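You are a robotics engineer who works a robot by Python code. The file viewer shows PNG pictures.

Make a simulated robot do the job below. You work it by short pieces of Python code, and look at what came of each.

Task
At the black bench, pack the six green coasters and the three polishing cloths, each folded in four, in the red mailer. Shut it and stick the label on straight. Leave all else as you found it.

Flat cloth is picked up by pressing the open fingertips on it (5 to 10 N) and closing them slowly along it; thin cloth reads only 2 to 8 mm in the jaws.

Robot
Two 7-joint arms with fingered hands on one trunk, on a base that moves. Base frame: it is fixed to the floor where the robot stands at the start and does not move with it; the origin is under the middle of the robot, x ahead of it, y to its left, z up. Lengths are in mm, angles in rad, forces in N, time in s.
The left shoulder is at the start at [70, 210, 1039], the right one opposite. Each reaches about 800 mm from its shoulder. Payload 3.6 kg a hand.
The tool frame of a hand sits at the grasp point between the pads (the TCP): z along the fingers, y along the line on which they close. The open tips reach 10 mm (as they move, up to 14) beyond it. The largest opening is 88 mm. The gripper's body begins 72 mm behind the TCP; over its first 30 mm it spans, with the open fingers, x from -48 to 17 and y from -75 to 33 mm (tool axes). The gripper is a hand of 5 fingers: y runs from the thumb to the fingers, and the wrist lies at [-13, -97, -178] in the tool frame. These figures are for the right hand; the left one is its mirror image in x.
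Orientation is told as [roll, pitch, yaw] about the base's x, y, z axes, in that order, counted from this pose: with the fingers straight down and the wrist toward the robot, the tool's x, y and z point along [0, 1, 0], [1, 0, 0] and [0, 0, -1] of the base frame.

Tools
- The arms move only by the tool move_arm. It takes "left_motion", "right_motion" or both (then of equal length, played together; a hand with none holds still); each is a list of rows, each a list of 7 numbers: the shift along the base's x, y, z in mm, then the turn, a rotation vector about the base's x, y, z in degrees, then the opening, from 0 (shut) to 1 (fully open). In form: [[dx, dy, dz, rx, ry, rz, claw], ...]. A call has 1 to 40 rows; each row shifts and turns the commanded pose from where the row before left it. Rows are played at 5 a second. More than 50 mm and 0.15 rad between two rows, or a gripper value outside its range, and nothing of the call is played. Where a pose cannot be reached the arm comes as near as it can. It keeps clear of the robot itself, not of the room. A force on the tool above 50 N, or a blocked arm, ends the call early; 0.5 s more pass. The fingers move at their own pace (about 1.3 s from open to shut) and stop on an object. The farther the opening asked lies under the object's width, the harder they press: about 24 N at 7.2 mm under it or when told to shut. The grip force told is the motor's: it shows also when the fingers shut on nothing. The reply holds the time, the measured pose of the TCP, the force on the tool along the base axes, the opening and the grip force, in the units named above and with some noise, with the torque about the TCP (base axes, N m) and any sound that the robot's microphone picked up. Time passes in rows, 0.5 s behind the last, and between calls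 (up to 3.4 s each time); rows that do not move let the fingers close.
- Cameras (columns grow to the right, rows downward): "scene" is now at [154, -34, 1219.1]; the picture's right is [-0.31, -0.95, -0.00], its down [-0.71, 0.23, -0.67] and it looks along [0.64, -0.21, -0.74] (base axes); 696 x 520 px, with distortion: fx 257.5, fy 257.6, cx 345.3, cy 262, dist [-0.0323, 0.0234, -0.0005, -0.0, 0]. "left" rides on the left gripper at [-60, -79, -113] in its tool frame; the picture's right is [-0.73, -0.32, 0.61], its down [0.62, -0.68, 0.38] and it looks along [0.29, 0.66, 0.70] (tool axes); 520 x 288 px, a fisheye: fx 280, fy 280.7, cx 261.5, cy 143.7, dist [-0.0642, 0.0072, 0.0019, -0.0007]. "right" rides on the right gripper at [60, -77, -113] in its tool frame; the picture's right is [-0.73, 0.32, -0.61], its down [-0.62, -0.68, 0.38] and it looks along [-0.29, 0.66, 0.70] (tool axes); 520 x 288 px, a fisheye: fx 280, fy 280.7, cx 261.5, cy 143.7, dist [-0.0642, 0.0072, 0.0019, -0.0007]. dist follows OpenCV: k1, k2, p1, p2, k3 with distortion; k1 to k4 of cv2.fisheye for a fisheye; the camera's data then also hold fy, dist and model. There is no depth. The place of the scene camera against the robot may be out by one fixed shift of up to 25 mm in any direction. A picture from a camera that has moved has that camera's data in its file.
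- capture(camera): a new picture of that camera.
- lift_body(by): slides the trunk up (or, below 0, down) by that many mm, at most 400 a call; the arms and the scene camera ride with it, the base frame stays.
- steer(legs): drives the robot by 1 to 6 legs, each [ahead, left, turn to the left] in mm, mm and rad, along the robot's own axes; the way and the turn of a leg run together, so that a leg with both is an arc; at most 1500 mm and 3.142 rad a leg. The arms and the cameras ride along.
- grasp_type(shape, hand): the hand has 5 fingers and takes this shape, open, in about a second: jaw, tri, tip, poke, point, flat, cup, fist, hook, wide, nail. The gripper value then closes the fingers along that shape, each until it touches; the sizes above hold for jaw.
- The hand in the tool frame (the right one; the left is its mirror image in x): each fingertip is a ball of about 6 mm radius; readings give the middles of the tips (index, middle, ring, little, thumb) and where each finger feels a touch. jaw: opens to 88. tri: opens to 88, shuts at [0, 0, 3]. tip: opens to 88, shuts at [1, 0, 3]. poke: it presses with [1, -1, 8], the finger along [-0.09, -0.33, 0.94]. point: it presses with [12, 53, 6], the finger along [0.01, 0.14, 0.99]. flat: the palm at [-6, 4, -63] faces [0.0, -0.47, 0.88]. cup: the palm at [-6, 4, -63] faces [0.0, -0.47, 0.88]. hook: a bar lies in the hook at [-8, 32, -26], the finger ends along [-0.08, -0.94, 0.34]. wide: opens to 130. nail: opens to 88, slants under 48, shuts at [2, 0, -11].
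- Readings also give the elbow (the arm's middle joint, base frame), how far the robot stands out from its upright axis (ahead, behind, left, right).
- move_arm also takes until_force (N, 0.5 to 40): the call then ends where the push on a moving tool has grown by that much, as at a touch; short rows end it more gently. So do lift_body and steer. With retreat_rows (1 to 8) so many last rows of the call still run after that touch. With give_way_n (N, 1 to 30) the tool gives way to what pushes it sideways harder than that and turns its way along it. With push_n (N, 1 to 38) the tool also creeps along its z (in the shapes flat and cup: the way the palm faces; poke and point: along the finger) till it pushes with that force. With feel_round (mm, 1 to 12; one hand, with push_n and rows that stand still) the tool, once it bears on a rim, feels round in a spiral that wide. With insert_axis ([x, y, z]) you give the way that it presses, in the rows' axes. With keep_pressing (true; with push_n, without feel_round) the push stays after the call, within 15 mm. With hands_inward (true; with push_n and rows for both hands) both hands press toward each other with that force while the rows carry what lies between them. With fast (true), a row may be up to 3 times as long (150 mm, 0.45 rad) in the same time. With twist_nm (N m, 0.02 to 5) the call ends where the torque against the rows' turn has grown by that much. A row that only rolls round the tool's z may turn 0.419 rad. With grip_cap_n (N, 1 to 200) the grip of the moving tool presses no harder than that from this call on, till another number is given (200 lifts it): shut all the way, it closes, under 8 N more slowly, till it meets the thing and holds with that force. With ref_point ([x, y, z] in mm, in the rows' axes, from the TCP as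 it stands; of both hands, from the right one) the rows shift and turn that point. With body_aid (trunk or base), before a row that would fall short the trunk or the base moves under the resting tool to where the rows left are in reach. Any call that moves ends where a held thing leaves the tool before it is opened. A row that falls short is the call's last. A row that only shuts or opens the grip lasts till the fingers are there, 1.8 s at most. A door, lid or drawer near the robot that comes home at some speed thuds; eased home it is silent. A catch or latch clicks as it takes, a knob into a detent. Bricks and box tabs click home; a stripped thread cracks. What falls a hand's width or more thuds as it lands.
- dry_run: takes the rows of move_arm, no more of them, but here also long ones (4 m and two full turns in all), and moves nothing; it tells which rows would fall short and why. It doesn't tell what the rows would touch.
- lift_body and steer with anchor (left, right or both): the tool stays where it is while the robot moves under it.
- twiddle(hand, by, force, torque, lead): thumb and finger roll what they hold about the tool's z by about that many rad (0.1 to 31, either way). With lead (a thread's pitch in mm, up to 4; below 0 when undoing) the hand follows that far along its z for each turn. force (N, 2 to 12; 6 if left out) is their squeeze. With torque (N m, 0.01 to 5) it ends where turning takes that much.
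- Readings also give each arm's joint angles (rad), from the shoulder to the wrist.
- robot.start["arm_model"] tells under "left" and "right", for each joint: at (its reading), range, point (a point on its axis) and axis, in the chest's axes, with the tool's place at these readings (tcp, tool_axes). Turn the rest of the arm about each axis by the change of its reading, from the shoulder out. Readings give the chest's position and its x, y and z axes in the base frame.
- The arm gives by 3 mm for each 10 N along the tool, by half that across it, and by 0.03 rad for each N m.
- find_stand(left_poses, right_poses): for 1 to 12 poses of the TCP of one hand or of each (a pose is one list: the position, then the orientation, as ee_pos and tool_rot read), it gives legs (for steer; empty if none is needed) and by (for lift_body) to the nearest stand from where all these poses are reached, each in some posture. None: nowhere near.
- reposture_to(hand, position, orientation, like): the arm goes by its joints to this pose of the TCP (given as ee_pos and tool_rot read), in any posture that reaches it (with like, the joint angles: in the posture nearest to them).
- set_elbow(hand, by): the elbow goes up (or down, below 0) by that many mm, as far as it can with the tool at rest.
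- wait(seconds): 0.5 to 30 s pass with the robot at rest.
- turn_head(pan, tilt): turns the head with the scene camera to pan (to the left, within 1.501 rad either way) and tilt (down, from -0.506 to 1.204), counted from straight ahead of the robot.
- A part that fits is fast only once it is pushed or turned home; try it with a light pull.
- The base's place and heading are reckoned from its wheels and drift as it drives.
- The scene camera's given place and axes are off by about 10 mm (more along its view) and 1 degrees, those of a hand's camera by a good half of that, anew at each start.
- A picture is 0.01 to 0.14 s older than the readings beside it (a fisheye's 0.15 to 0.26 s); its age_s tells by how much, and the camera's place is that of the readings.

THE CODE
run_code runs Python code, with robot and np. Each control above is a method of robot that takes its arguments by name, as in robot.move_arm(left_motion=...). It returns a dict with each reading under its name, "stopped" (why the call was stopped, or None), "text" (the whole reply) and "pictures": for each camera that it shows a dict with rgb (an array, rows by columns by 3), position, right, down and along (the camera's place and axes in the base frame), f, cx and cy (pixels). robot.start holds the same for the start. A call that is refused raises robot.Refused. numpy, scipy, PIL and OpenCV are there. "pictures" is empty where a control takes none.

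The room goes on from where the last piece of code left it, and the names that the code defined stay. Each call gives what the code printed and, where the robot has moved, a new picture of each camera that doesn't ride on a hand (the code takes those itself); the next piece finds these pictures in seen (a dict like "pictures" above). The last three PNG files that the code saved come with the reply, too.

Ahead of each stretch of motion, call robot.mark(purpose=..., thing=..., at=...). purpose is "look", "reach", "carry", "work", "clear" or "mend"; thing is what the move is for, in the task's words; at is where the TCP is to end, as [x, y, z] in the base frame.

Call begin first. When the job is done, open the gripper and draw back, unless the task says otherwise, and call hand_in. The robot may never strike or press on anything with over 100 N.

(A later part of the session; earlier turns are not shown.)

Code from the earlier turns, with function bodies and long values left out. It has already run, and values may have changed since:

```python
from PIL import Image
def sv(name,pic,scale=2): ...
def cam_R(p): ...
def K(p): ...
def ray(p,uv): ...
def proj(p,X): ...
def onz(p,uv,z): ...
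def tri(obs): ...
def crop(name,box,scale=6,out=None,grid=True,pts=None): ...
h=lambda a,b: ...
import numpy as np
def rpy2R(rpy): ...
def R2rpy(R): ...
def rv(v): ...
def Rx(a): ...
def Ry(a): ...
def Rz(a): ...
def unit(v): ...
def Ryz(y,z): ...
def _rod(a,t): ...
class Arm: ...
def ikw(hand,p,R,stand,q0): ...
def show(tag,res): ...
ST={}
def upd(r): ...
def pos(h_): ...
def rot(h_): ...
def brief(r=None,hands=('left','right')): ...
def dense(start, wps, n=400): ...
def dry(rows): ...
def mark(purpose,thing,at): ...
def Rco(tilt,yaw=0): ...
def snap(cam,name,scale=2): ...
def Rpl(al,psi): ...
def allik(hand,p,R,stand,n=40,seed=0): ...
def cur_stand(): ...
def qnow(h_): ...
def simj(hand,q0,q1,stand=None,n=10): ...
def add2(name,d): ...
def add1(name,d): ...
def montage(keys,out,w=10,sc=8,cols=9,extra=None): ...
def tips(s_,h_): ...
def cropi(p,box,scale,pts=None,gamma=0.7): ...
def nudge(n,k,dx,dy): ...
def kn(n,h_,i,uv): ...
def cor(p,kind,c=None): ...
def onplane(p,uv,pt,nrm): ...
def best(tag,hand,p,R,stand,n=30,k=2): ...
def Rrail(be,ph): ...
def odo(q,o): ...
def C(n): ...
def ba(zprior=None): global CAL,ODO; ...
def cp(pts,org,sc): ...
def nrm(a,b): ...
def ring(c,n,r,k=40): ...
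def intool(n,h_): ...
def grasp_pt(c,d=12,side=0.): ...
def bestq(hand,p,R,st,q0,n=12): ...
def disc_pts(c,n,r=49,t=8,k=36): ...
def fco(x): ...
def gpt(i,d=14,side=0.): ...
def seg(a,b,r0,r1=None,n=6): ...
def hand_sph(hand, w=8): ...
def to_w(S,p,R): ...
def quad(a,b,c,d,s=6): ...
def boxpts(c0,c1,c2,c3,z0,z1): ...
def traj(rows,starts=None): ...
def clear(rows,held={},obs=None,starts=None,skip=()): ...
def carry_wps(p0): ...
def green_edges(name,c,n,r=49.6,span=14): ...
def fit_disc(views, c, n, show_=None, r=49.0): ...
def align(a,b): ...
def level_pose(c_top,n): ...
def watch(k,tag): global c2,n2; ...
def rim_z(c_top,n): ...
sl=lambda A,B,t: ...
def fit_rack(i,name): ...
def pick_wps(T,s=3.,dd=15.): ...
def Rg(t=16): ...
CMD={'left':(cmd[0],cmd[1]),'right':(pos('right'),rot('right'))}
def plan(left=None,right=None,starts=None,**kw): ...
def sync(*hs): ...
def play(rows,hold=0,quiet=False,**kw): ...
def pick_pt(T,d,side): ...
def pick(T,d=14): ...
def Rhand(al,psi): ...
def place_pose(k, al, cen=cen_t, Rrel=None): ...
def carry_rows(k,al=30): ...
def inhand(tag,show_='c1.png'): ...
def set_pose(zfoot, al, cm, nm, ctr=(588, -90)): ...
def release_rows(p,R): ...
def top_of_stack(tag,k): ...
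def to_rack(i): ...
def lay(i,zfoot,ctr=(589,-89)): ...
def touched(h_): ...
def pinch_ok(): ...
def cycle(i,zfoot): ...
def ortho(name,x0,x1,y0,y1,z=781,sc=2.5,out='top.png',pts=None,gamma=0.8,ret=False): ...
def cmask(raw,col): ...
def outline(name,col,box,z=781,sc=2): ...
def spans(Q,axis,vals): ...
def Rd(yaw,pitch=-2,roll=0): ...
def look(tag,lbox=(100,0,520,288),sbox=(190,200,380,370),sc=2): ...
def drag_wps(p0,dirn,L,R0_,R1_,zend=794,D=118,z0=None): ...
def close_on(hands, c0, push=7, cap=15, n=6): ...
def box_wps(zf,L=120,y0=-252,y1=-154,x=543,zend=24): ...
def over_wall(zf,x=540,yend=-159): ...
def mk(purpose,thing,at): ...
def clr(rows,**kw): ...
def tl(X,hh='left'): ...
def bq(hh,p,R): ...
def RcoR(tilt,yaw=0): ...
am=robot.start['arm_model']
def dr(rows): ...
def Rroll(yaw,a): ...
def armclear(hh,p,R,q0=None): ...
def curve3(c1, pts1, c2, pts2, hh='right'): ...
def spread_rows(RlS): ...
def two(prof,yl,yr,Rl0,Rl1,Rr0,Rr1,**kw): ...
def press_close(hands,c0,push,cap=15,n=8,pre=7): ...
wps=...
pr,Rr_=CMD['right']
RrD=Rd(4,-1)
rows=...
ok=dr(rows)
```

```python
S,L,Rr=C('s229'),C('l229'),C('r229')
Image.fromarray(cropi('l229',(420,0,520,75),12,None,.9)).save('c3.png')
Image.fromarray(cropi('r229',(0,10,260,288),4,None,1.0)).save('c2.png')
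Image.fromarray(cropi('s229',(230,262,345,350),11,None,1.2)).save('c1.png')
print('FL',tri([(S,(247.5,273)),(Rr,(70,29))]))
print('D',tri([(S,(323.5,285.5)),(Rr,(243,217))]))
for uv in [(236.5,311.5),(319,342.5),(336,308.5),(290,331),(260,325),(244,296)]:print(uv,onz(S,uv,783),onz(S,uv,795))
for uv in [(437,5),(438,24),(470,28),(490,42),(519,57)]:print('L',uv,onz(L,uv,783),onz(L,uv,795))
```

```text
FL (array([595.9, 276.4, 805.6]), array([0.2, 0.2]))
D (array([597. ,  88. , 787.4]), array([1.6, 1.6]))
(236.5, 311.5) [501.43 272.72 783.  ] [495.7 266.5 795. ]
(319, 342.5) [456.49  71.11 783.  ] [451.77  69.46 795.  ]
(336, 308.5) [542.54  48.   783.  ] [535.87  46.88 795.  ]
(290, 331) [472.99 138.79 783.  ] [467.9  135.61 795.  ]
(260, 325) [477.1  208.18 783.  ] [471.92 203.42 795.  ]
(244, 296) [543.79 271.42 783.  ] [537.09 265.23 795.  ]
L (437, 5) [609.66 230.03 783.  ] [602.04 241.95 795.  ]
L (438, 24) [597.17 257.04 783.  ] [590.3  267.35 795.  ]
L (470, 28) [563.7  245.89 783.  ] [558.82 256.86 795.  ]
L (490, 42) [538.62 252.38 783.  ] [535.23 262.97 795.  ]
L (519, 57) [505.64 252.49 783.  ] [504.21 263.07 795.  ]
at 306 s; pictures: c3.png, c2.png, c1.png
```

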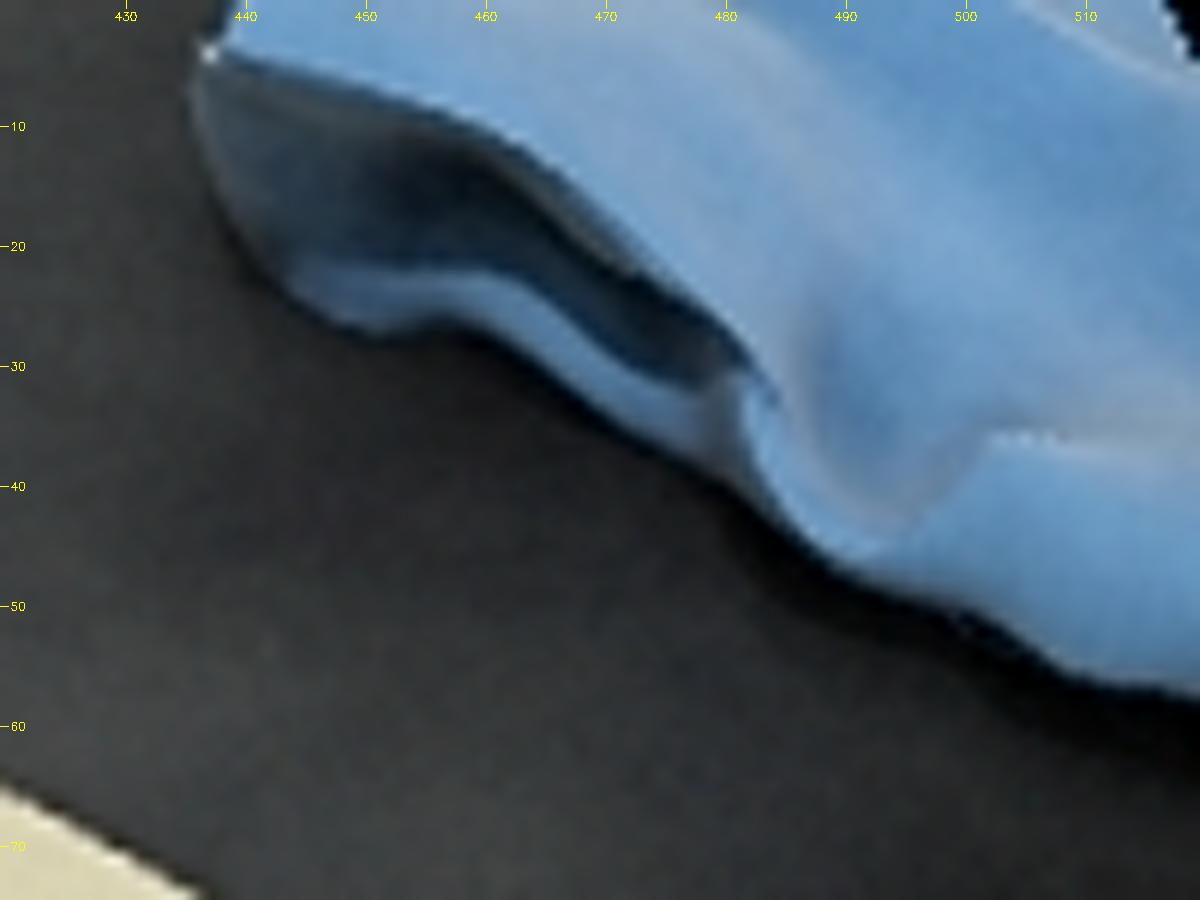

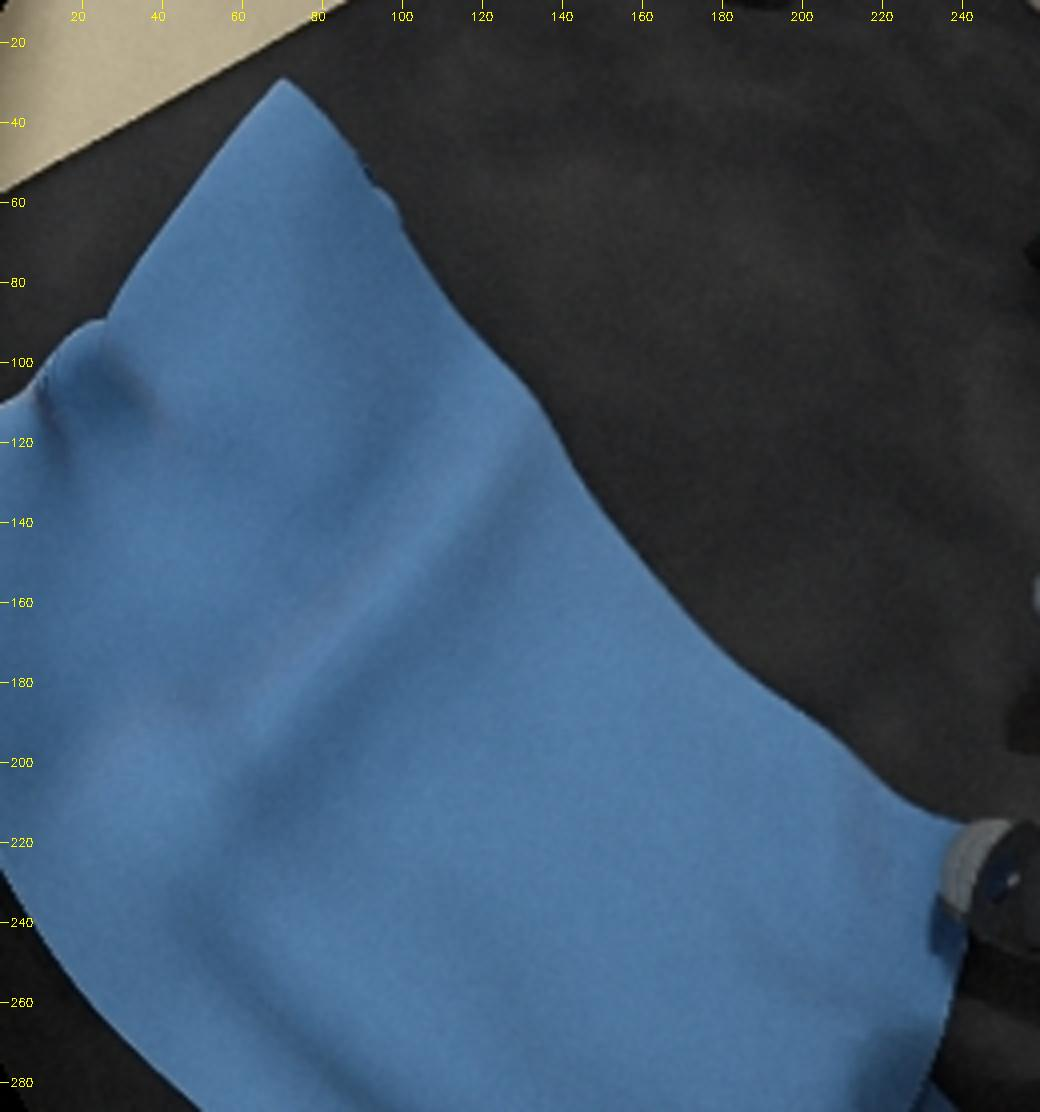

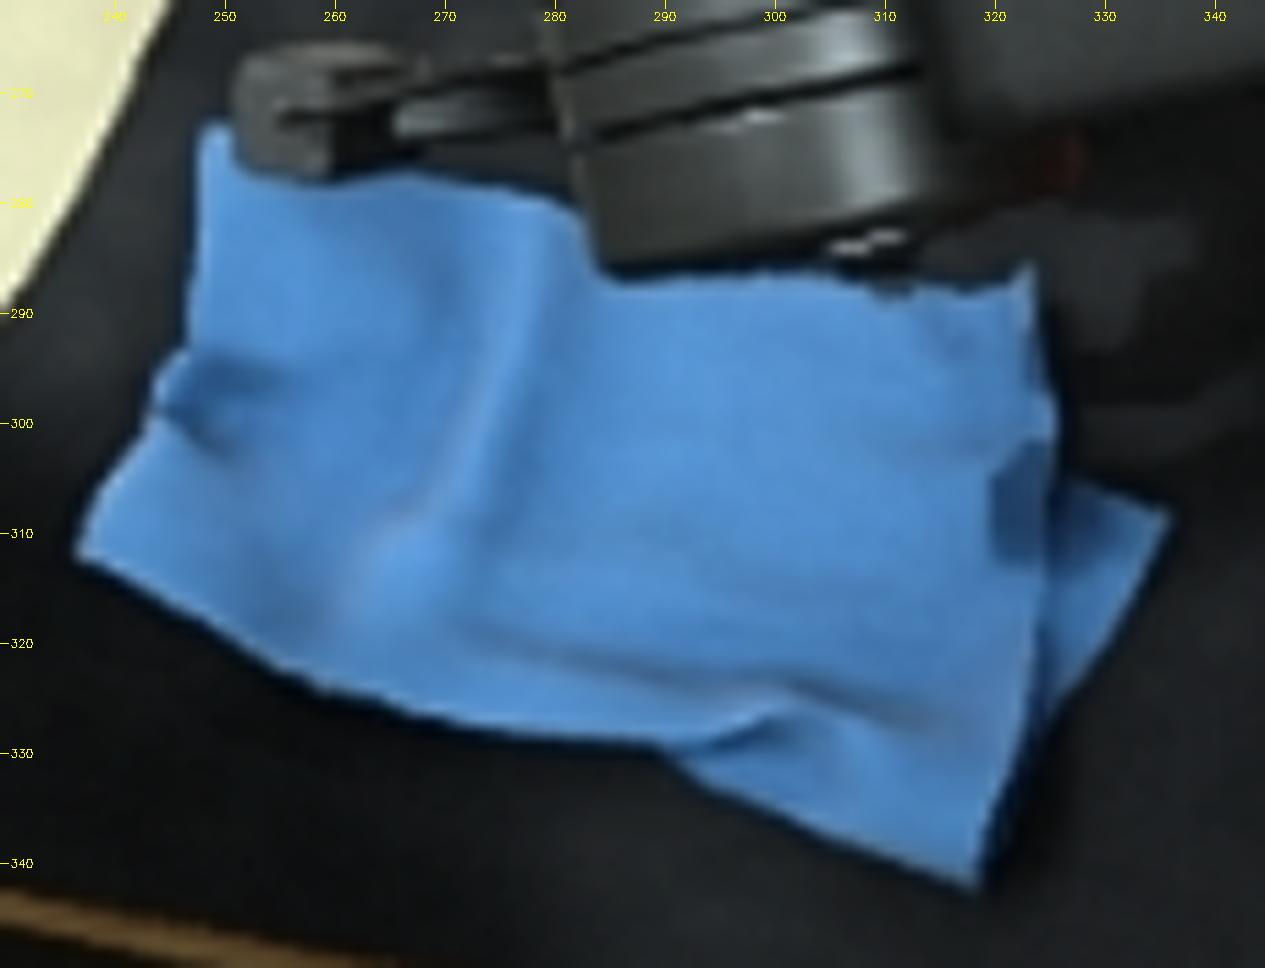

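```python
for uv in [(238,215),(226,210),(205,192),(180,172),(241,245),(232,280)]:print('R',uv,onz(Rr,uv,783),onz(Rr,uv,790))
for uv in [(326,304.5),(336,308.5),(324,328),(316,288.5),(325.5,300),(324,320)]:print('S',uv,onz(S,uv,783))
# reach of the two facing hands, for the second fold and the landing in the mailer
st=cur_stand()
for p in [(500,175,790),(500,175,905),(505,0,900),(505,-130,865),(505,-222,805)]:
    print(p,bq('left',p,Rd(-90,0)),bq('right',np.array(p)+[80,0,0],Rd(90,0)))
```

```text
R (238, 215) [596.3   90.96 783.  ] [592.28  93.85 790.  ]
R (226, 210) [593.11 101.13 783.  ] [589.23 103.62 790.  ]
R (205, 192) [593.39 121.61 783.  ] [589.49 123.26 790.  ]
R (180, 172) [592.25 144.46 783.  ] [588.4  145.18 790.  ]
R (241, 245) [577.71  77.51 783.  ] [574.45  80.95 790.  ]
R (232, 280) [550.53  71.2  783.  ] [548.38  74.91 790.  ]
S (326, 304.5) [549.66  72.89 783.  ]
S (336, 308.5) [542.54  48.   783.  ]
S (324, 328) [490.61  66.67 783.  ]
S (316, 288.5) [590.38 105.23 783.  ]
S (325.5, 300) [561.55  76.26 783.  ]
S (324, 320) [509.67  70.22 783.  ]
(500, 175, 790) None (0.55, [1.34, 0.15, -1.73, 1.26, 1.64, -0.7, -0.38])
(500, 175, 905) None (0.59, [1.61, 0.19, -1.75, 1.39, 1.82, -0.78, -0.29])
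(505, 0, 900) None (0.67, [1.7, 0.71, -1.87, 1.79, 1.92, -0.74, -0.5])
(505, -130, 865) None (0.61, [1.68, 1.05, -1.96, 1.85, 2.05, -0.78, -0.87])
(505, -222, 805) None (0.49, [1.62, 1.19, -2.07, 1.73, 2.21, -0.78, -1.27])
at 306 s; pictures: none, as the robot has not moved
```

```python
print([np.round(r_,2).tolist() for r_ in am['left']['range']]);print(np.round(am['left']['at'],2))
for p in [(500,175,790),(505,0,900),(505,-130,865),(505,-222,805)]:
    sols=allik('left',np.array(p,float),Rd(-90,0),st,n=40)
    print(p,len(sols))
    for s_ in sols[:6]:print('   ',s_ if not isinstance(s_,tuple) else [np.round(x,2) for x in s_[:2]])
```

```text
[[-1.15, 2.97], [-0.4, 2.57], [-2.57, 2.57], [0.03, 2.51], [-2.86, 2.86], [-1.41, 1.41], [-3.0, 3.0]]
[ 2.18  0.36 -1.72  1.46  1.56 -1.41  1.1 ]
(500, 175, 790) 7
Traceback (most recent call last):
  File "code142", line 5, in <module>
    for s_ in sols[:6]:print('   ',s_ if not isinstance(s_,tuple) else [np.round(x,2) for x in s_[:2]])
                                                                        ~~~~~~~~^^^^^
ValueError: setting an array element with a sequence. The requested array has an inhomogeneous shape after 1 dimensions. The detected shape was (4,) + inhomogeneous part.
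at 306 s; pictures: none, as the robot has not moved
```

```python
for p in [(500,175,790),(505,0,900),(505,-130,865),(505,-222,805)]:
    sols=allik('left',np.array(p,float),Rd(-90,0),st,n=60)
    print(p,len(sols))
    for s_ in sols[:8]:print('   ',round(float(s_[0]),2),np.round(s_[1][0],2),s_[1][3][3].round(0))
```

```text
(500, 175, 790) 11
    0.46 [ 1.6   0.81 -2.11  1.78  2.19 -0.7  -1.23] [ 316.  435. 1112.]
    0.42 [ 1.63  0.8  -2.15  1.78 -0.92  0.68  1.88] [ 319.  433. 1117.]
    0.38 [ 1.65  0.79 -2.18  1.78 -0.89  0.66  1.86] [ 321.  431. 1122.]
    0.27 [ 0.92  0.85 -1.2   1.78  1.68 -1.14 -1.02] [271. 434. 994.]
    0.19 [ 0.81  0.82 -1.05  1.78 -1.53  1.23  2.13] [264. 426. 973.]
    0.14 [ 0.76  0.8  -0.98  1.78  1.58 -1.27 -1.01] [261. 421. 963.]
    0.11 [ 0.73  0.78 -0.92  1.78 -1.59  1.3   2.13] [259. 417. 956.]
    0.1 [ 0.72  0.77 -0.91  1.78 -1.59  1.31  2.13] [258. 416. 954.]
(505, 0, 900) 21
    0.55 [ 1.83  0.41 -2.02  1.86  2.12 -0.61 -0.64] [ 390.  338. 1184.]
    0.51 [ 1.84  0.41 -2.03  1.86 -1.01  0.61  2.49] [ 390.  337. 1186.]
    0.51 [ 1.84  0.41 -2.02  1.86 -1.01  0.61  2.49] [ 390.  338. 1185.]
    0.49 [ 1.49  0.49 -1.62  1.86  1.76 -0.92 -0.47] [ 385.  357. 1097.]
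    0.31 [ 1.37  0.48 -1.47  1.86 -1.47  1.03  2.69] [ 382.  356. 1066.]
    0.31 [ 2.03  0.29 -2.26  1.86  2.55 -0.45 -0.95] [ 388.  306. 1236.]
    0.3 [ 1.28  0.47 -1.37  1.86  1.61 -1.11 -0.44] [ 379.  352. 1045.]
    0.18 [ 1.16  0.44 -1.22  1.86 -1.62  1.24  2.7 ] [ 373.  343. 1013.]
(505, -130, 865) 17
    0.48 [ 1.48  0.08 -1.71  1.6   1.65 -0.8  -0.3 ] [ 428.  242. 1087.]
    0.42 [ 1.72  0.02 -1.98  1.6   1.98 -0.55 -0.4 ] [ 431.  224. 1153.]
    0.28 [ 1.75  0.   -2.01  1.6  -1.11  0.52  2.72] [ 430.  220. 1161.]
    0.24 [ 1.94 -0.12 -2.24  1.6   2.62 -0.34 -0.82] [ 420.  184. 1213.]
    0.24 [ 1.7   0.02 -1.96  1.6  -1.2   0.57  2.76] [ 431.  226. 1148.]
    0.2 [ 1.1   0.06 -1.3   1.6  -1.83  1.19  2.8 ] [402. 230. 988.]
    0.2 [ 1.62  0.05 -1.87  1.6  -1.31  0.65  2.81] [ 431.  233. 1128.]
    0.16 [ 1.04  0.04 -1.23  1.6  -1.89  1.26  2.78] [395. 223. 973.]
(505, -222, 805) 15
    0.16 [ 0.99 -0.24 -1.34  1.23 -1.97  1.09  2.71] [387. 136. 966.]
    0.16 [ 1.38 -0.24 -1.82  1.23  1.69 -0.7  -0.36] [ 424.  142. 1059.]
    0.16 [ 0.96 -0.25 -1.31  1.23 -2.01  1.12  2.7 ] [383. 134. 960.]
    0.13 [ 0.87 -0.27 -1.2   1.23  1.03 -1.2  -0.49] [369. 124. 943.]
    0.11 [ 1.52 -0.29 -2.    1.23  1.95 -0.55 -0.42] [ 427.  130. 1095.]
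    0.11 [ 1.53 -0.3  -2.01  1.23 -1.18  0.54  2.71] [ 427.  129. 1097.]
    0.1 [ 0.81 -0.3  -1.11  1.23  0.94 -1.27 -0.54] [358. 115. 932.]
    0.1 [ 0.8  -0.31 -1.11  1.23  0.93 -1.27 -0.54] [357. 114. 931.]
at 306 s; pictures: none, as the robot has not moved
```

```python
sync('right')
RrD=Rd(2,-1)
rows=plan(right=[(np.array([585,106,815.]),RrD,.34),(np.array([586,106,791.]),RrD,.34)],step=18)
mk('mend','blue polishing cloth',[586,106,790])
r=play(rows)
r=press_close(['right'],.34,7,pre=4,n=5)
snap('right','r230',0)
Image.fromarray(cropi('r230',(160,100,360,288),5,None,.6)).save('c2.png')
```

```text
t 307.2 stopped: None
  right [585.8, 105.9, 791.7] [-0.004, -0.017, 0.038] F [1.4, -0.6, 1.0] w 29.4 gf 0.0 q [1.6, 0.08, -2.07, 1.66, 0.87, -1.27, 1.99] elb [501.0, -169.0, 1108.0]
  ! right joints allow a turn about the tool's z of: [1.047, -1.222]
t 311.0 stopped: None
  right [587.0, 105.6, 788.6] [-0.002, -0.023, 0.038] F [1.6, -2.2, 6.0] w 3.9 gf 14.9 q [1.59, 0.08, -2.07, 1.65, 0.85, -1.27, 1.99] elb [501.0, -169.0, 1104.0]
  ! left_mean force: [0.36, -1.69, -3.51]
  ! right_mean force: [0.72, -0.9, 5.61]
  ! right joints allow a turn about the tool's z of: [1.047, -1.222]
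right [[5.4, 6.2, 1.7], [-10.4, 4.4, 1.8], [-22.6, 3.4, 0.6], [-35.6, 5.1, -9.8], [-0.7, 1.5, -1.1]]
at 311 s; pictures: scene, c2.png
```

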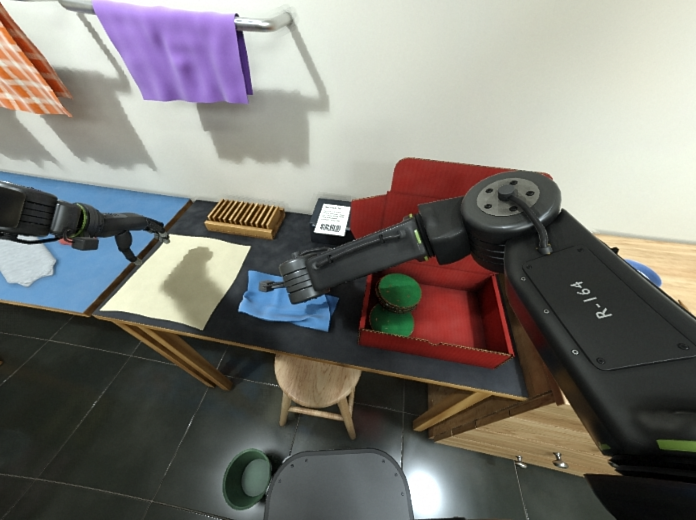

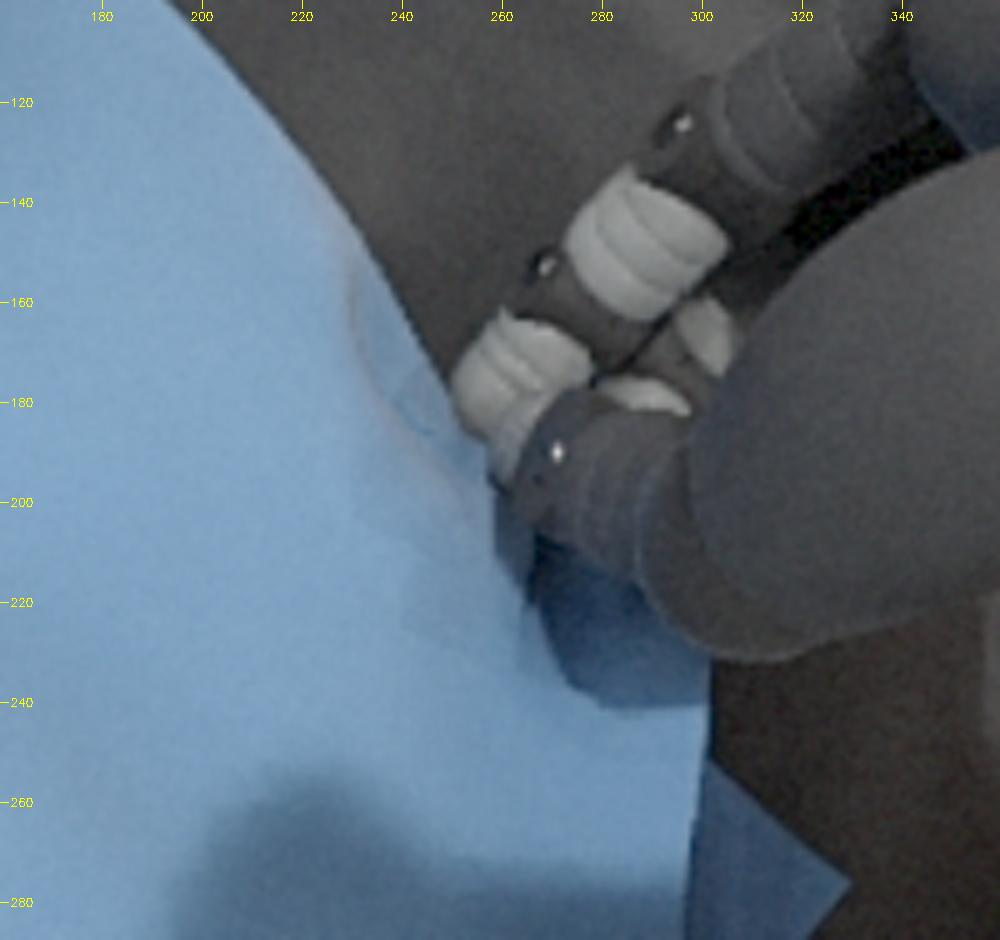

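```python
snap('scene','s230',0);snap('left','l230',0)
Rr=C('r230');S=C('s230')
for uv in [(195,100),(215,125),(230,145),(249,176),(301,235),(297,285),(329,276),(302,252)]:print('R',uv,onz(Rr,uv,783),onz(Rr,uv,792))
print(tips(ST,'right'))
Image.fromarray(cropi('s230',(230,255,350,345),10,None,1.1)).save('c1.png')
Image.fromarray(cropi('r230',(0,0,400,288),3,None,.8)).save('c2.png')
```

```text
R (195, 100) [606.07 165.02 783.  ] [598.01 164.86 792.  ]
R (215, 125) [602.41 147.76 783.  ] [594.64 148.96 792.  ]
R (230, 145) [598.93 134.67 783.  ] [591.43 136.9  792.  ]
R (249, 176) [591.39 116.58 783.  ] [584.48 120.23 792.  ]
R (301, 235) [582.31  70.   783.  ] [576.12  77.32 792.  ]
R (297, 285) [553.06  60.62 783.  ] [549.17  68.68 792.  ]
R (329, 276) [569.77  36.53 783.  ] [564.57  46.48 792.  ]
R (302, 252) [573.09  65.13 783.  ] [567.63  72.83 792.  ]
[[593.03 111.23 787.03]
 [591.83  95.37 786.92]
 [591.27  83.14 788.12]
 [593.22  70.23 798.59]
 [588.5  104.96 789.74]]
at 311 s; pictures: c1.png, c2.png
```

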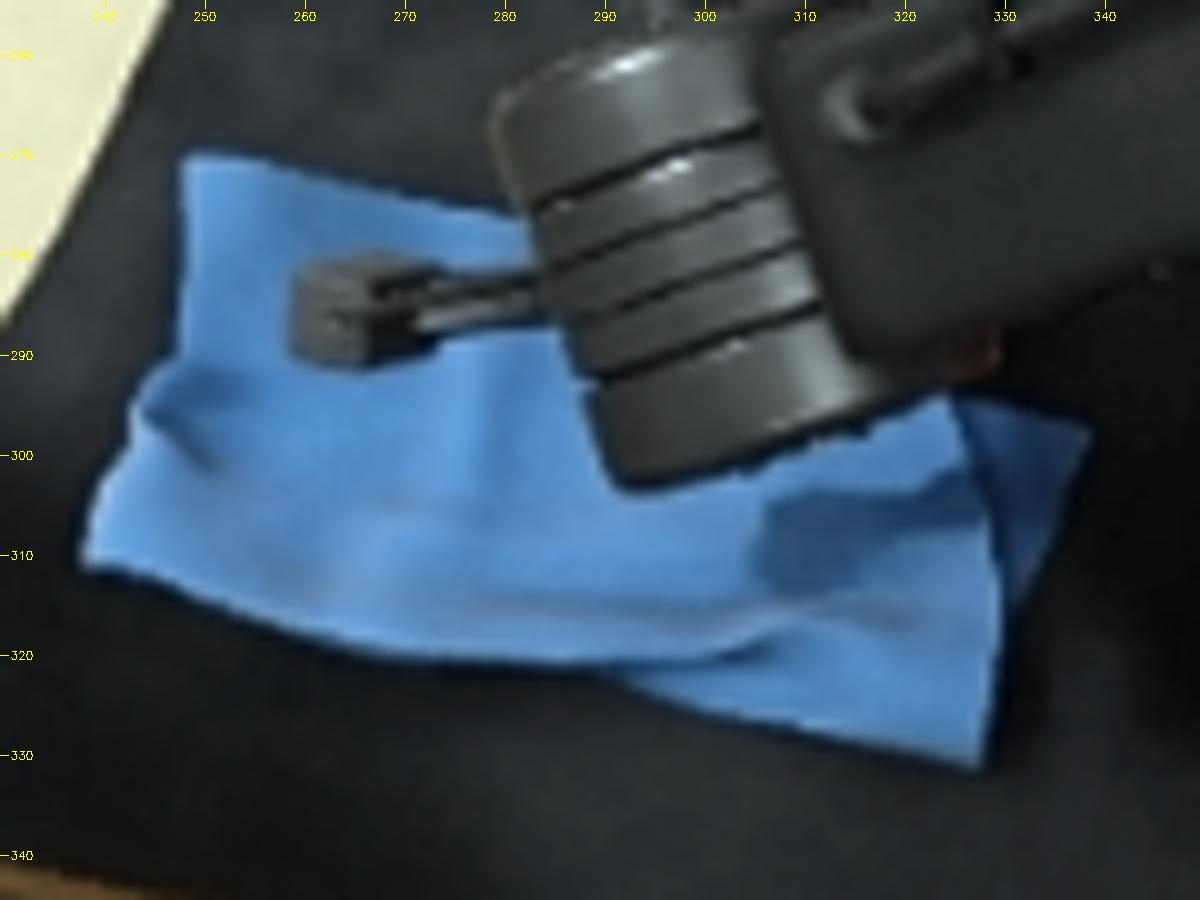

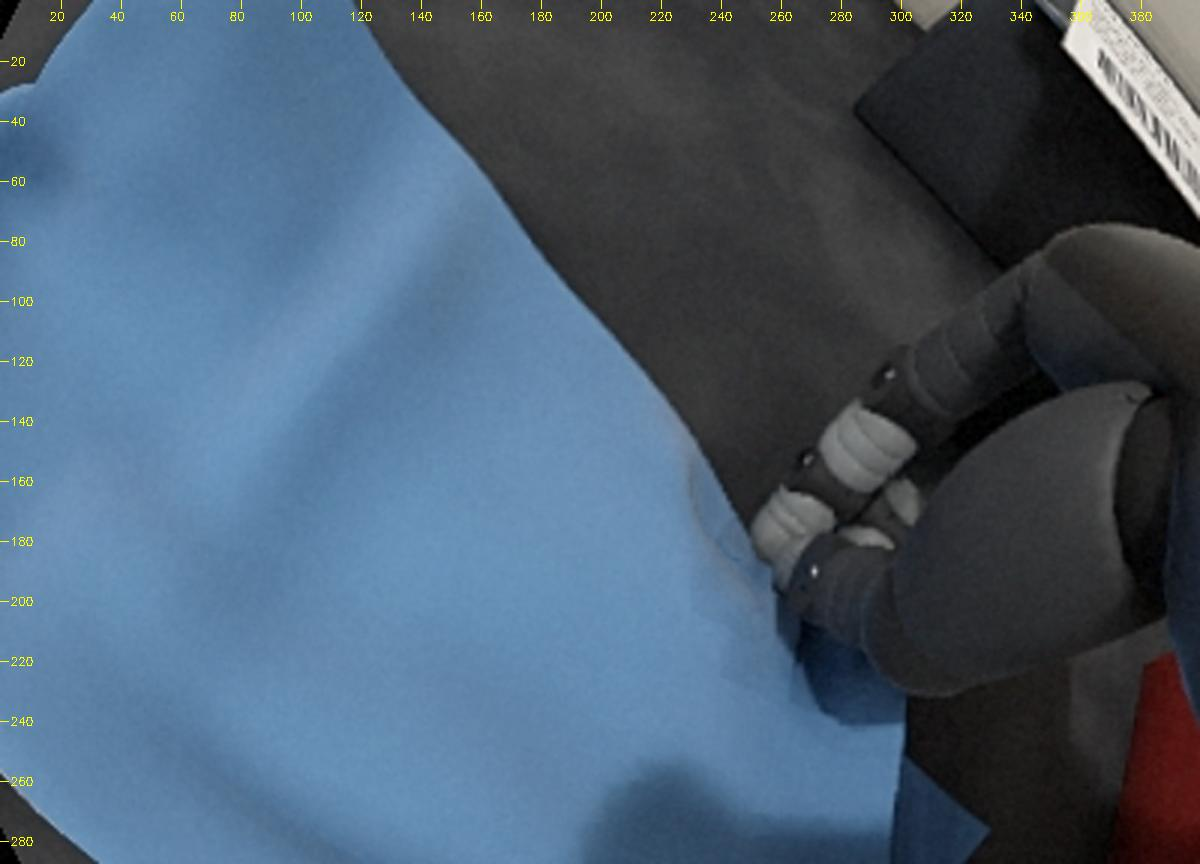

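```python
sync('right')
mk('mend','blue polishing cloth',[586,106,825])
r=play({'right_motion':[[0,0,d,0,0,0,0] for d in (2,3,6,10,12,8)]},hold=1);print(r['right_fingertips'])
snap('right','r231',0);snap('scene','s231',0)
Image.fromarray(cropi('r231',(0,0,400,288),3,None,.8)).save('c2.png')
```

```text
t 312.7 stopped: stopped in row 6 (right hand): the held thing left the tool; the commanded pose is now the measured one
  right [586.1, 105.6, 809.5] [-0.003, -0.021, 0.038] F [0.5, -0.8, -1.2] w 1.6 gf 15.2 q [1.62, 0.1, -2.03, 1.69, 0.88, -1.31, 1.97] elb [502.0, -175.0, 1115.0]
  ! right joints allow a turn about the tool's z of: [1.047, -1.222]
  ! stopped in row 6 (right hand): the held thing left the tool; the commanded pose is now the measured one
[[3.9, 6.3, 3.0], [-8.8, 4.8, 2.7], [-22.6, 3.4, 0.6], [-35.6, 3.8, -9.9], [-0.9, 3.0, -1.5]]
at 313 s; pictures: scene, c2.png
```

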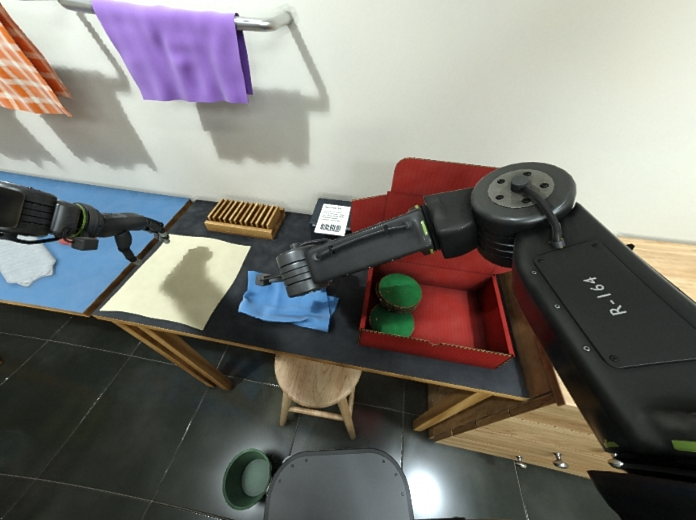

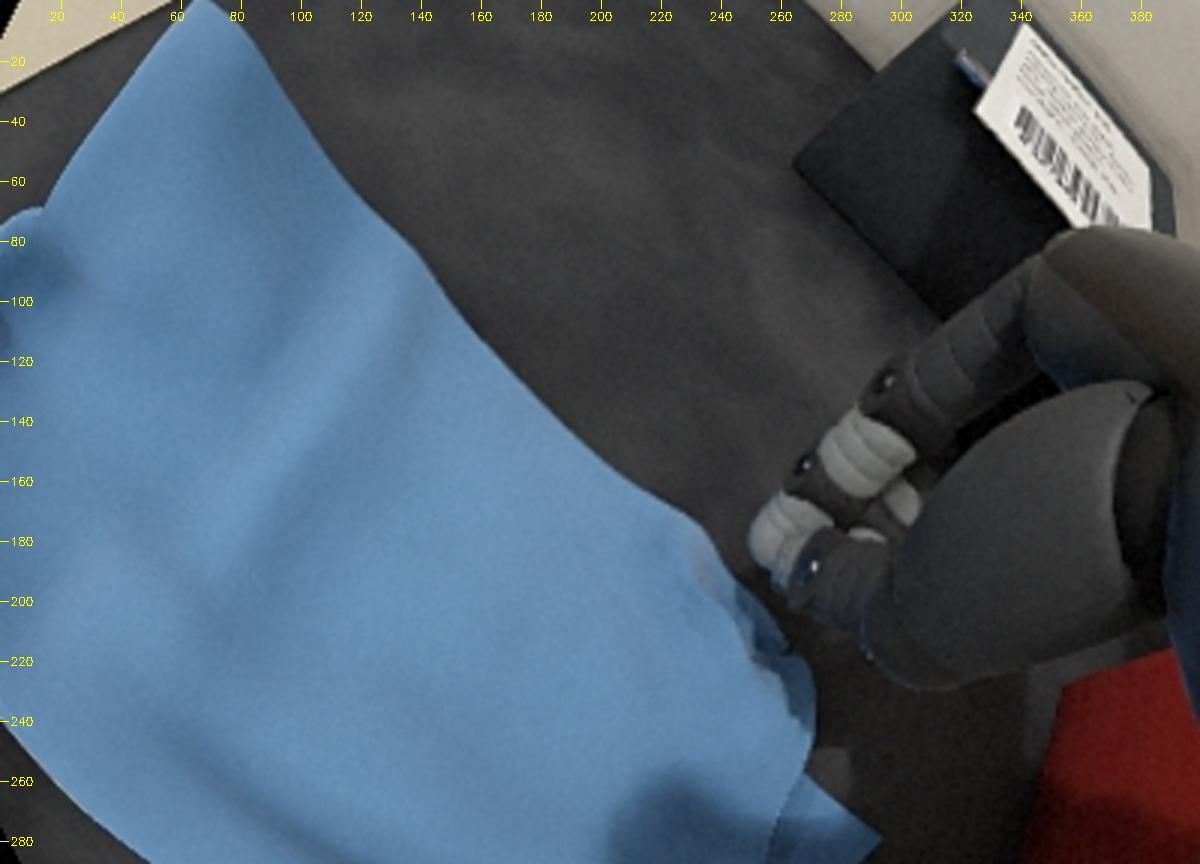

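```python
Rr=C('r231');S=C('s231')
Image.fromarray(cropi('r231',(190,140,320,288),7,None,.8)).save('c2.png')
for uv in [(205,158),(230,171),(245,195),(263,214),(270,228),(270,248),(257,282),(268,258),(293,278),(255,222)]:print('R',uv,onz(Rr,uv,783),onz(Rr,uv,792))
for uv in [(338,297.5),(325,294),(329.5,315),(328,331),(247.5,270),(237.5,311),(268,321)]:print('S',uv,onz(S,uv,783))
```

```text
R (205, 158) [595.15 138.35 783.  ] [589.01 140.01 792.  ]
R (230, 171) [599.87 120.93 783.  ] [593.42 123.75 792.  ]
R (245, 195) [593.24 104.83 783.  ] [587.23 108.72 792.  ]
R (263, 214) [590.53  87.87 783.  ] [584.7   92.89 792.  ]
R (270, 228) [585.36  79.08 783.  ] [579.87  84.69 792.  ]
R (270, 248) [573.44  73.42 783.  ] [568.75  79.4  792.  ]
R (257, 282) [549.03  72.72 783.  ] [545.96  78.75 792.  ]
R (268, 258) [566.77  72.   783.  ] [562.52  78.07 792.  ]
R (293, 278) [564.25  47.3  783.  ] [560.17  55.02 792.  ]
R (255, 222) [582.23  90.77 783.  ] [576.95  95.6  792.  ]
S (338, 297.5) [567.94  47.24 783.  ]
S (325, 294) [573.05  79.35 783.  ]
S (329.5, 315) [519.75  59.28 783.  ]
S (328, 331) [481.46  55.96 783.  ]
S (247.5, 270) [614.89 287.85 783.  ]
S (237.5, 311) [499.26 266.91 783.  ]
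S (268, 321) [485.53 190.91 783.  ]
at 313 s; pictures: c2.png
```

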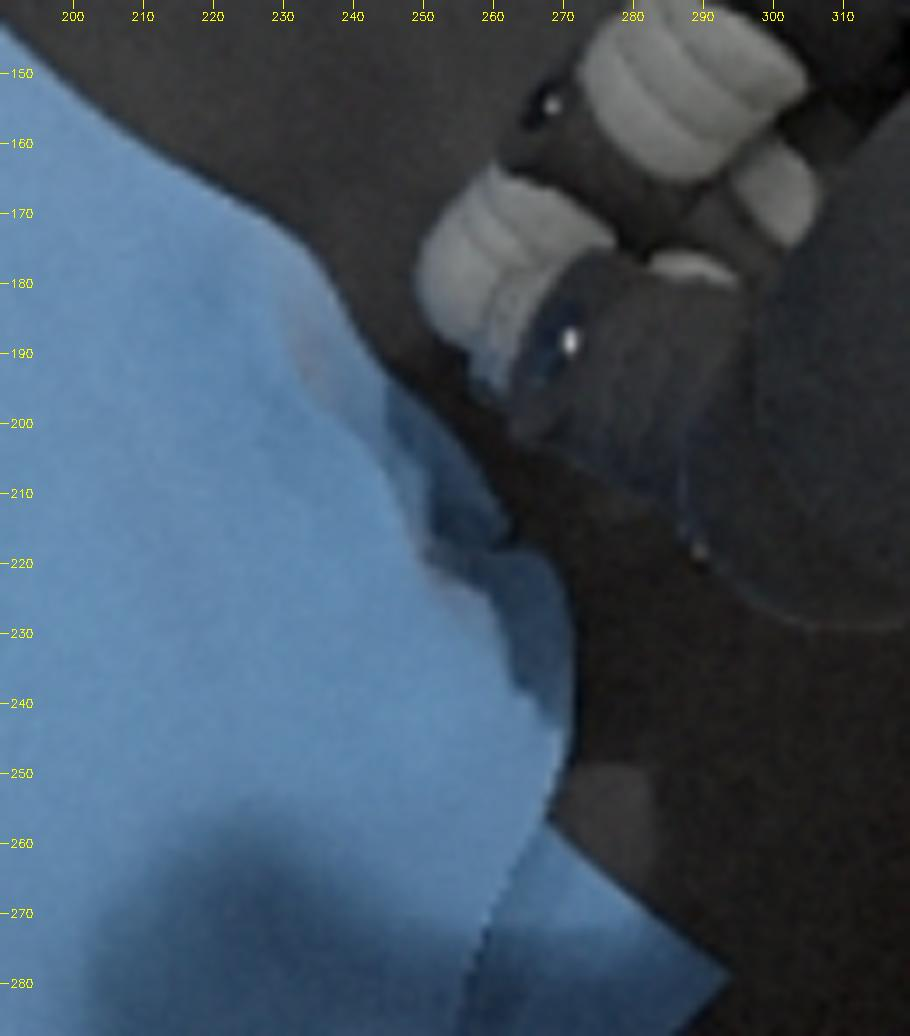

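```python
sync('left','right');st=cur_stand()
pT=np.array([610,370,980.]);RT=Rco(25,-120)
sols=allik('left',pT,RT,st,n=60)
for s_ in sols[:12]:print('   ',round(float(s_[0]),2),np.round(s_[1][0],2),s_[1][3][3].round(0))
print(qnow('left'))
import inspect
```

```text
[-0.84  2.53 -0.17  1.49 -2.4  -0.45 -1.7 ]
at 313 s; pictures: none, as the robot has not moved
```

```python
qL=np.array([1.5,0.6,-1.8,1.8,1.8,-0.7,-0.5])
def bq2(hh,p,R,q0):
    r=bestq(hh,np.array(p,float),R,st,np.array(q0,float))
    return None if r is None else (round(float(r[0]),2),r[1][0].round(2).tolist())
for p in [(600,330,960),(580,260,925),(560,220,910),(560,150,910),(600,200,930)]:
    for t,y in [(25,-90),(25,-110),(25,-130),(45,-130),(60,-110)]:
        print(p,t,y,bq2('left',p,Rco(t,y),[1.4,0.5,-1.7,1.6,0.7,-0.3,1.8]),bq2('left',p,Rco(t,y),qL))
```

```text
(600, 330, 960) 25 -90 (0.28, [1.09, 1.16, -1.19, 1.42, 2.58, -0.84, -0.07]) (0.35, [1.01, 1.15, -1.06, 1.42, 2.51, -0.87, -0.03])
(600, 330, 960) 25 -110 (0.13, [1.55, 0.92, -1.88, 0.98, -0.11, 1.29, 2.67]) (0.09, [1.33, 0.94, -1.45, 0.98, 2.74, -1.32, -0.33])
(600, 330, 960) 25 -130 None None
(600, 330, 960) 45 -130 None None
(600, 330, 960) 60 -110 (0.44, [1.83, 1.05, -1.97, 1.41, 2.42, -0.92, -0.31]) (0.43, [1.65, 1.07, -1.7, 1.41, 2.27, -0.99, -0.23])
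(580, 260, 925) 25 -90 (0.36, [0.96, 1.18, -1.18, 1.67, 2.5, -0.6, -0.02]) (0.38, [0.94, 1.17, -1.15, 1.67, 2.48, -0.6, -0.01])
(580, 260, 925) 25 -110 (0.36, [1.52, 0.99, -1.9, 1.33, -0.12, 1.0, 2.64]) (0.31, [1.03, 0.97, -1.13, 1.33, 2.52, -1.1, -0.19])
(580, 260, 925) 25 -130 None None
(580, 260, 925) 45 -130 (0.22, [1.65, 0.85, -1.95, 1.21, -0.37, 1.19, 2.51]) (0.17, [1.48, 0.87, -1.65, 1.21, 2.56, -1.25, -0.52])
(580, 260, 925) 60 -110 (0.62, [1.57, 1.09, -1.69, 1.68, 2.09, -0.79, -0.0]) (0.65, [1.62, 1.09, -1.77, 1.68, 2.13, -0.77, -0.03])
(560, 220, 910) 25 -90 (0.39, [1.52, 1.19, -1.96, 1.82, -0.02, 0.36, 2.61]) (0.43, [0.91, 1.19, -1.21, 1.82, 2.43, -0.45, 0.03])
(560, 220, 910) 25 -110 (0.37, [1.5, 1.02, -1.91, 1.51, -0.13, 0.84, 2.63]) (0.35, [0.98, 1.01, -1.17, 1.51, 2.52, -0.94, -0.18])
(560, 220, 910) 25 -130 (0.12, [1.47, 0.8, -1.88, 1.16, -0.18, 1.29, 2.56]) (0.09, [1.3, 0.82, -1.58, 1.16, 2.75, -1.32, -0.46])
(560, 220, 910) 45 -130 (0.39, [1.65, 0.88, -1.98, 1.41, -0.4, 1.03, 2.56]) (0.32, [1.45, 0.91, -1.66, 1.41, 2.52, -1.09, -0.45])
(560, 220, 910) 60 -110 (0.68, [1.61, 1.09, -1.8, 1.83, 1.98, -0.66, 0.15]) (0.68, [1.46, 1.1, -1.6, 1.83, 1.89, -0.73, 0.19])
(560, 150, 910) 25 -90 (0.56, [1.53, 1.08, -1.98, 1.95, 0.22, 0.14, 2.41]) (0.56, [1.0, 1.1, -1.33, 1.95, 2.02, -0.27, 0.47])
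(560, 150, 910) 25 -110 (0.46, [1.0, 0.95, -1.22, 1.66, 2.4, -0.75, -0.04]) (0.47, [0.99, 0.94, -1.2, 1.66, 2.39, -0.76, -0.03])
(560, 150, 910) 25 -130 (0.33, [1.5, 0.74, -1.91, 1.32, -0.15, 1.08, 2.6]) (0.22, [1.23, 0.77, -1.47, 1.32, 2.64, -1.15, -0.33])
(560, 150, 910) 45 -130 (0.45, [1.42, 0.84, -1.61, 1.54, 2.41, -0.95, -0.28]) (0.46, [1.4, 0.84, -1.59, 1.54, 2.4, -0.95, -0.27])
(560, 150, 910) 60 -110 (0.59, [1.7, 0.95, -1.91, 1.92, 1.77, -0.53, 0.49]) (0.59, [1.71, 0.95, -1.93, 1.92, 1.78, -0.53, 0.48])
(600, 200, 930) 25 -90 (0.56, [1.05, 1.07, -1.26, 1.73, 2.31, -0.46, 0.2]) (0.62, [0.99, 1.06, -1.18, 1.74, 2.24, -0.49, 0.25])
(600, 200, 930) 25 -110 (0.39, [1.08, 0.89, -1.19, 1.39, 2.47, -0.96, -0.1]) (0.44, [1.04, 0.88, -1.13, 1.39, 2.42, -0.98, -0.08])
(600, 200, 930) 25 -130 (0.07, [1.5, 0.65, -1.89, 0.97, -0.13, 1.35, 2.59]) (0.04, [1.38, 0.67, -1.63, 0.97, 2.81, -1.37, -0.45])
(600, 200, 930) 45 -130 (0.34, [1.68, 0.73, -1.99, 1.24, -0.33, 1.07, 2.57]) (0.27, [1.49, 0.77, -1.65, 1.24, 2.53, -1.14, -0.42])
(600, 200, 930) 60 -110 (0.7, [1.62, 0.95, -1.74, 1.7, 1.99, -0.71, 0.19]) (0.73, [1.67, 0.95, -1.81, 1.7, 2.03, -0.68, 0.16])
at 313 s; pictures: none, as the robot has not moved
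```

```python
pT=np.array([580,330,990.]);RT=Rco(55,-105)
r=bestq('left',pT,RT,st,np.array([1.65,1.07,-1.7,1.41,2.27,-0.99,-0.23]));qT=r[1][0];print(r[0],qT)
r0=ikw('left',np.array([560,450,990.]),rot('left'),st,qnow('left'));q0=r0[0];print(q0)
simj('left',qnow('left'),qT,n=10)
print();simj('left',q0,qT,n=10)
```

```text
0.44495464878397617 [ 1.73  1.17 -1.74  1.52  2.3  -0.97 -0.1 ]
[-0.49  2.54 -0.2   1.62 -2.83 -0.51 -1.26]
0.0 tcp [574. 470. 878.] z [   0.    0. -100.] cam [482. 433. 991.] wrist [ 483.  508. 1055.] elbow [ 296.  405. 1256.]
0.1 tcp [584. 536. 988.] z [ 40. -32. -86.] cam [ 484.  490. 1089.] wrist [ 424.  567. 1109.] elbow [ 230.  430. 1279.]
0.2 tcp [ 560.  621. 1090.] z [ 84. -37. -41.] cam [ 443.  573. 1171.] wrist [ 361.  609. 1129.] elbow [ 165.  449. 1278.]
0.3 tcp [ 493.  715. 1149.] z [98. -9. 18.] cam [ 363.  659. 1199.] wrist [ 309.  634. 1120.] elbow [ 112.  465. 1255.]
0.4 tcp [ 408.  795. 1138.] z [73. 39. 56.] cam [ 280.  718. 1155.] wrist [ 281.  644. 1090.] elbow [  76.  478. 1217.]
0.5 tcp [ 350.  831. 1057.] z [29. 82. 49.] cam [ 241.  728. 1062.] wrist [ 283.  639. 1054.] elbow [  63.  488. 1173.]
0.6 tcp [350. 806. 948.] z [ -7. 100.   4.] cam [263. 686. 969.] wrist [ 313.  623. 1026.] elbow [  72.  495. 1133.]
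0.7 tcp [406. 721. 864.] z [-18.  83. -53.] cam [330. 607. 924.] wrist [ 363.  595. 1017.] elbow [ 100.  500. 1103.]
0.8 tcp [486. 595. 843.] z [-13.  40. -91.] cam [408. 515. 943.] wrist [ 420.  558. 1032.] elbow [ 140.  500. 1091.]
0.9 tcp [551. 456. 891.] z [ -8. -12. -99.] cam [ 471.  431. 1016.] wrist [ 475.  513. 1070.] elbow [ 184.  495. 1101.]
1.0 tcp [580. 330. 990.] z [-15. -55. -82.] cam [ 509.  365. 1117.] wrist [ 515.  464. 1128.] elbow [ 224.  485. 1130.]

0.0 tcp [559. 451. 989.] z [   2.   -1. -100.] cam [ 466.  416. 1100.] wrist [ 466.  491. 1164.] elbow [ 236.  394. 1317.]
0.1 tcp [ 564.  487. 1081.] z [ 40. -45. -80.] cam [ 455.  463. 1181.] wrist [ 404.  548. 1189.] elbow [ 172.  419. 1315.]
0.2 tcp [ 546.  557. 1174.] z [ 78. -57. -25.] cam [ 414.  543. 1243.] wrist [ 346.  589. 1187.] elbow [ 117.  441. 1294.]
0.3 tcp [ 492.  654. 1229.] z [ 87. -30.  39.] cam [ 345.  633. 1251.] wrist [ 304.  615. 1162.] elbow [  77.  459. 1259.]
0.4 tcp [ 422.  750. 1213.] z [61. 23. 76.] cam [ 282.  700. 1192.] wrist [ 287.  627. 1125.] elbow [  54.  474. 1215.]
0.5 tcp [ 375.  808. 1126.] z [21. 74. 63.] cam [ 260.  718. 1092.] wrist [ 295.  625. 1086.] elbow [  52.  486. 1171.]
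0.6 tcp [ 379.  801. 1007.] z [-7. 99. 12.] cam [289. 681. 998.] wrist [ 326.  611. 1057.] elbow [  68.  495. 1132.]
0.7 tcp [431. 725. 910.] z [-14.  86. -48.] cam [352. 604. 950.] wrist [ 373.  586. 1045.] elbow [ 100.  500. 1106.]
0.8 tcp [501. 600. 872.] z [ -9.  44. -90.] cam [421. 512. 963.] wrist [ 426.  551. 1054.] elbow [ 141.  500. 1096.]
0.9 tcp [556. 459. 904.] z [ -6. -10. -99.] cam [ 475.  429. 1026.] wrist [ 476.  510. 1083.] elbow [ 184.  495. 1104.]
1.0 tcp [580. 330. 990.] z [-15. -55. -82.] cam [ 509.  365. 1117.] wrist [ 515.  464. 1128.] elbow [ 224.  485. 1130.]
at 313 s; pictures: none, as the robot has not moved
```

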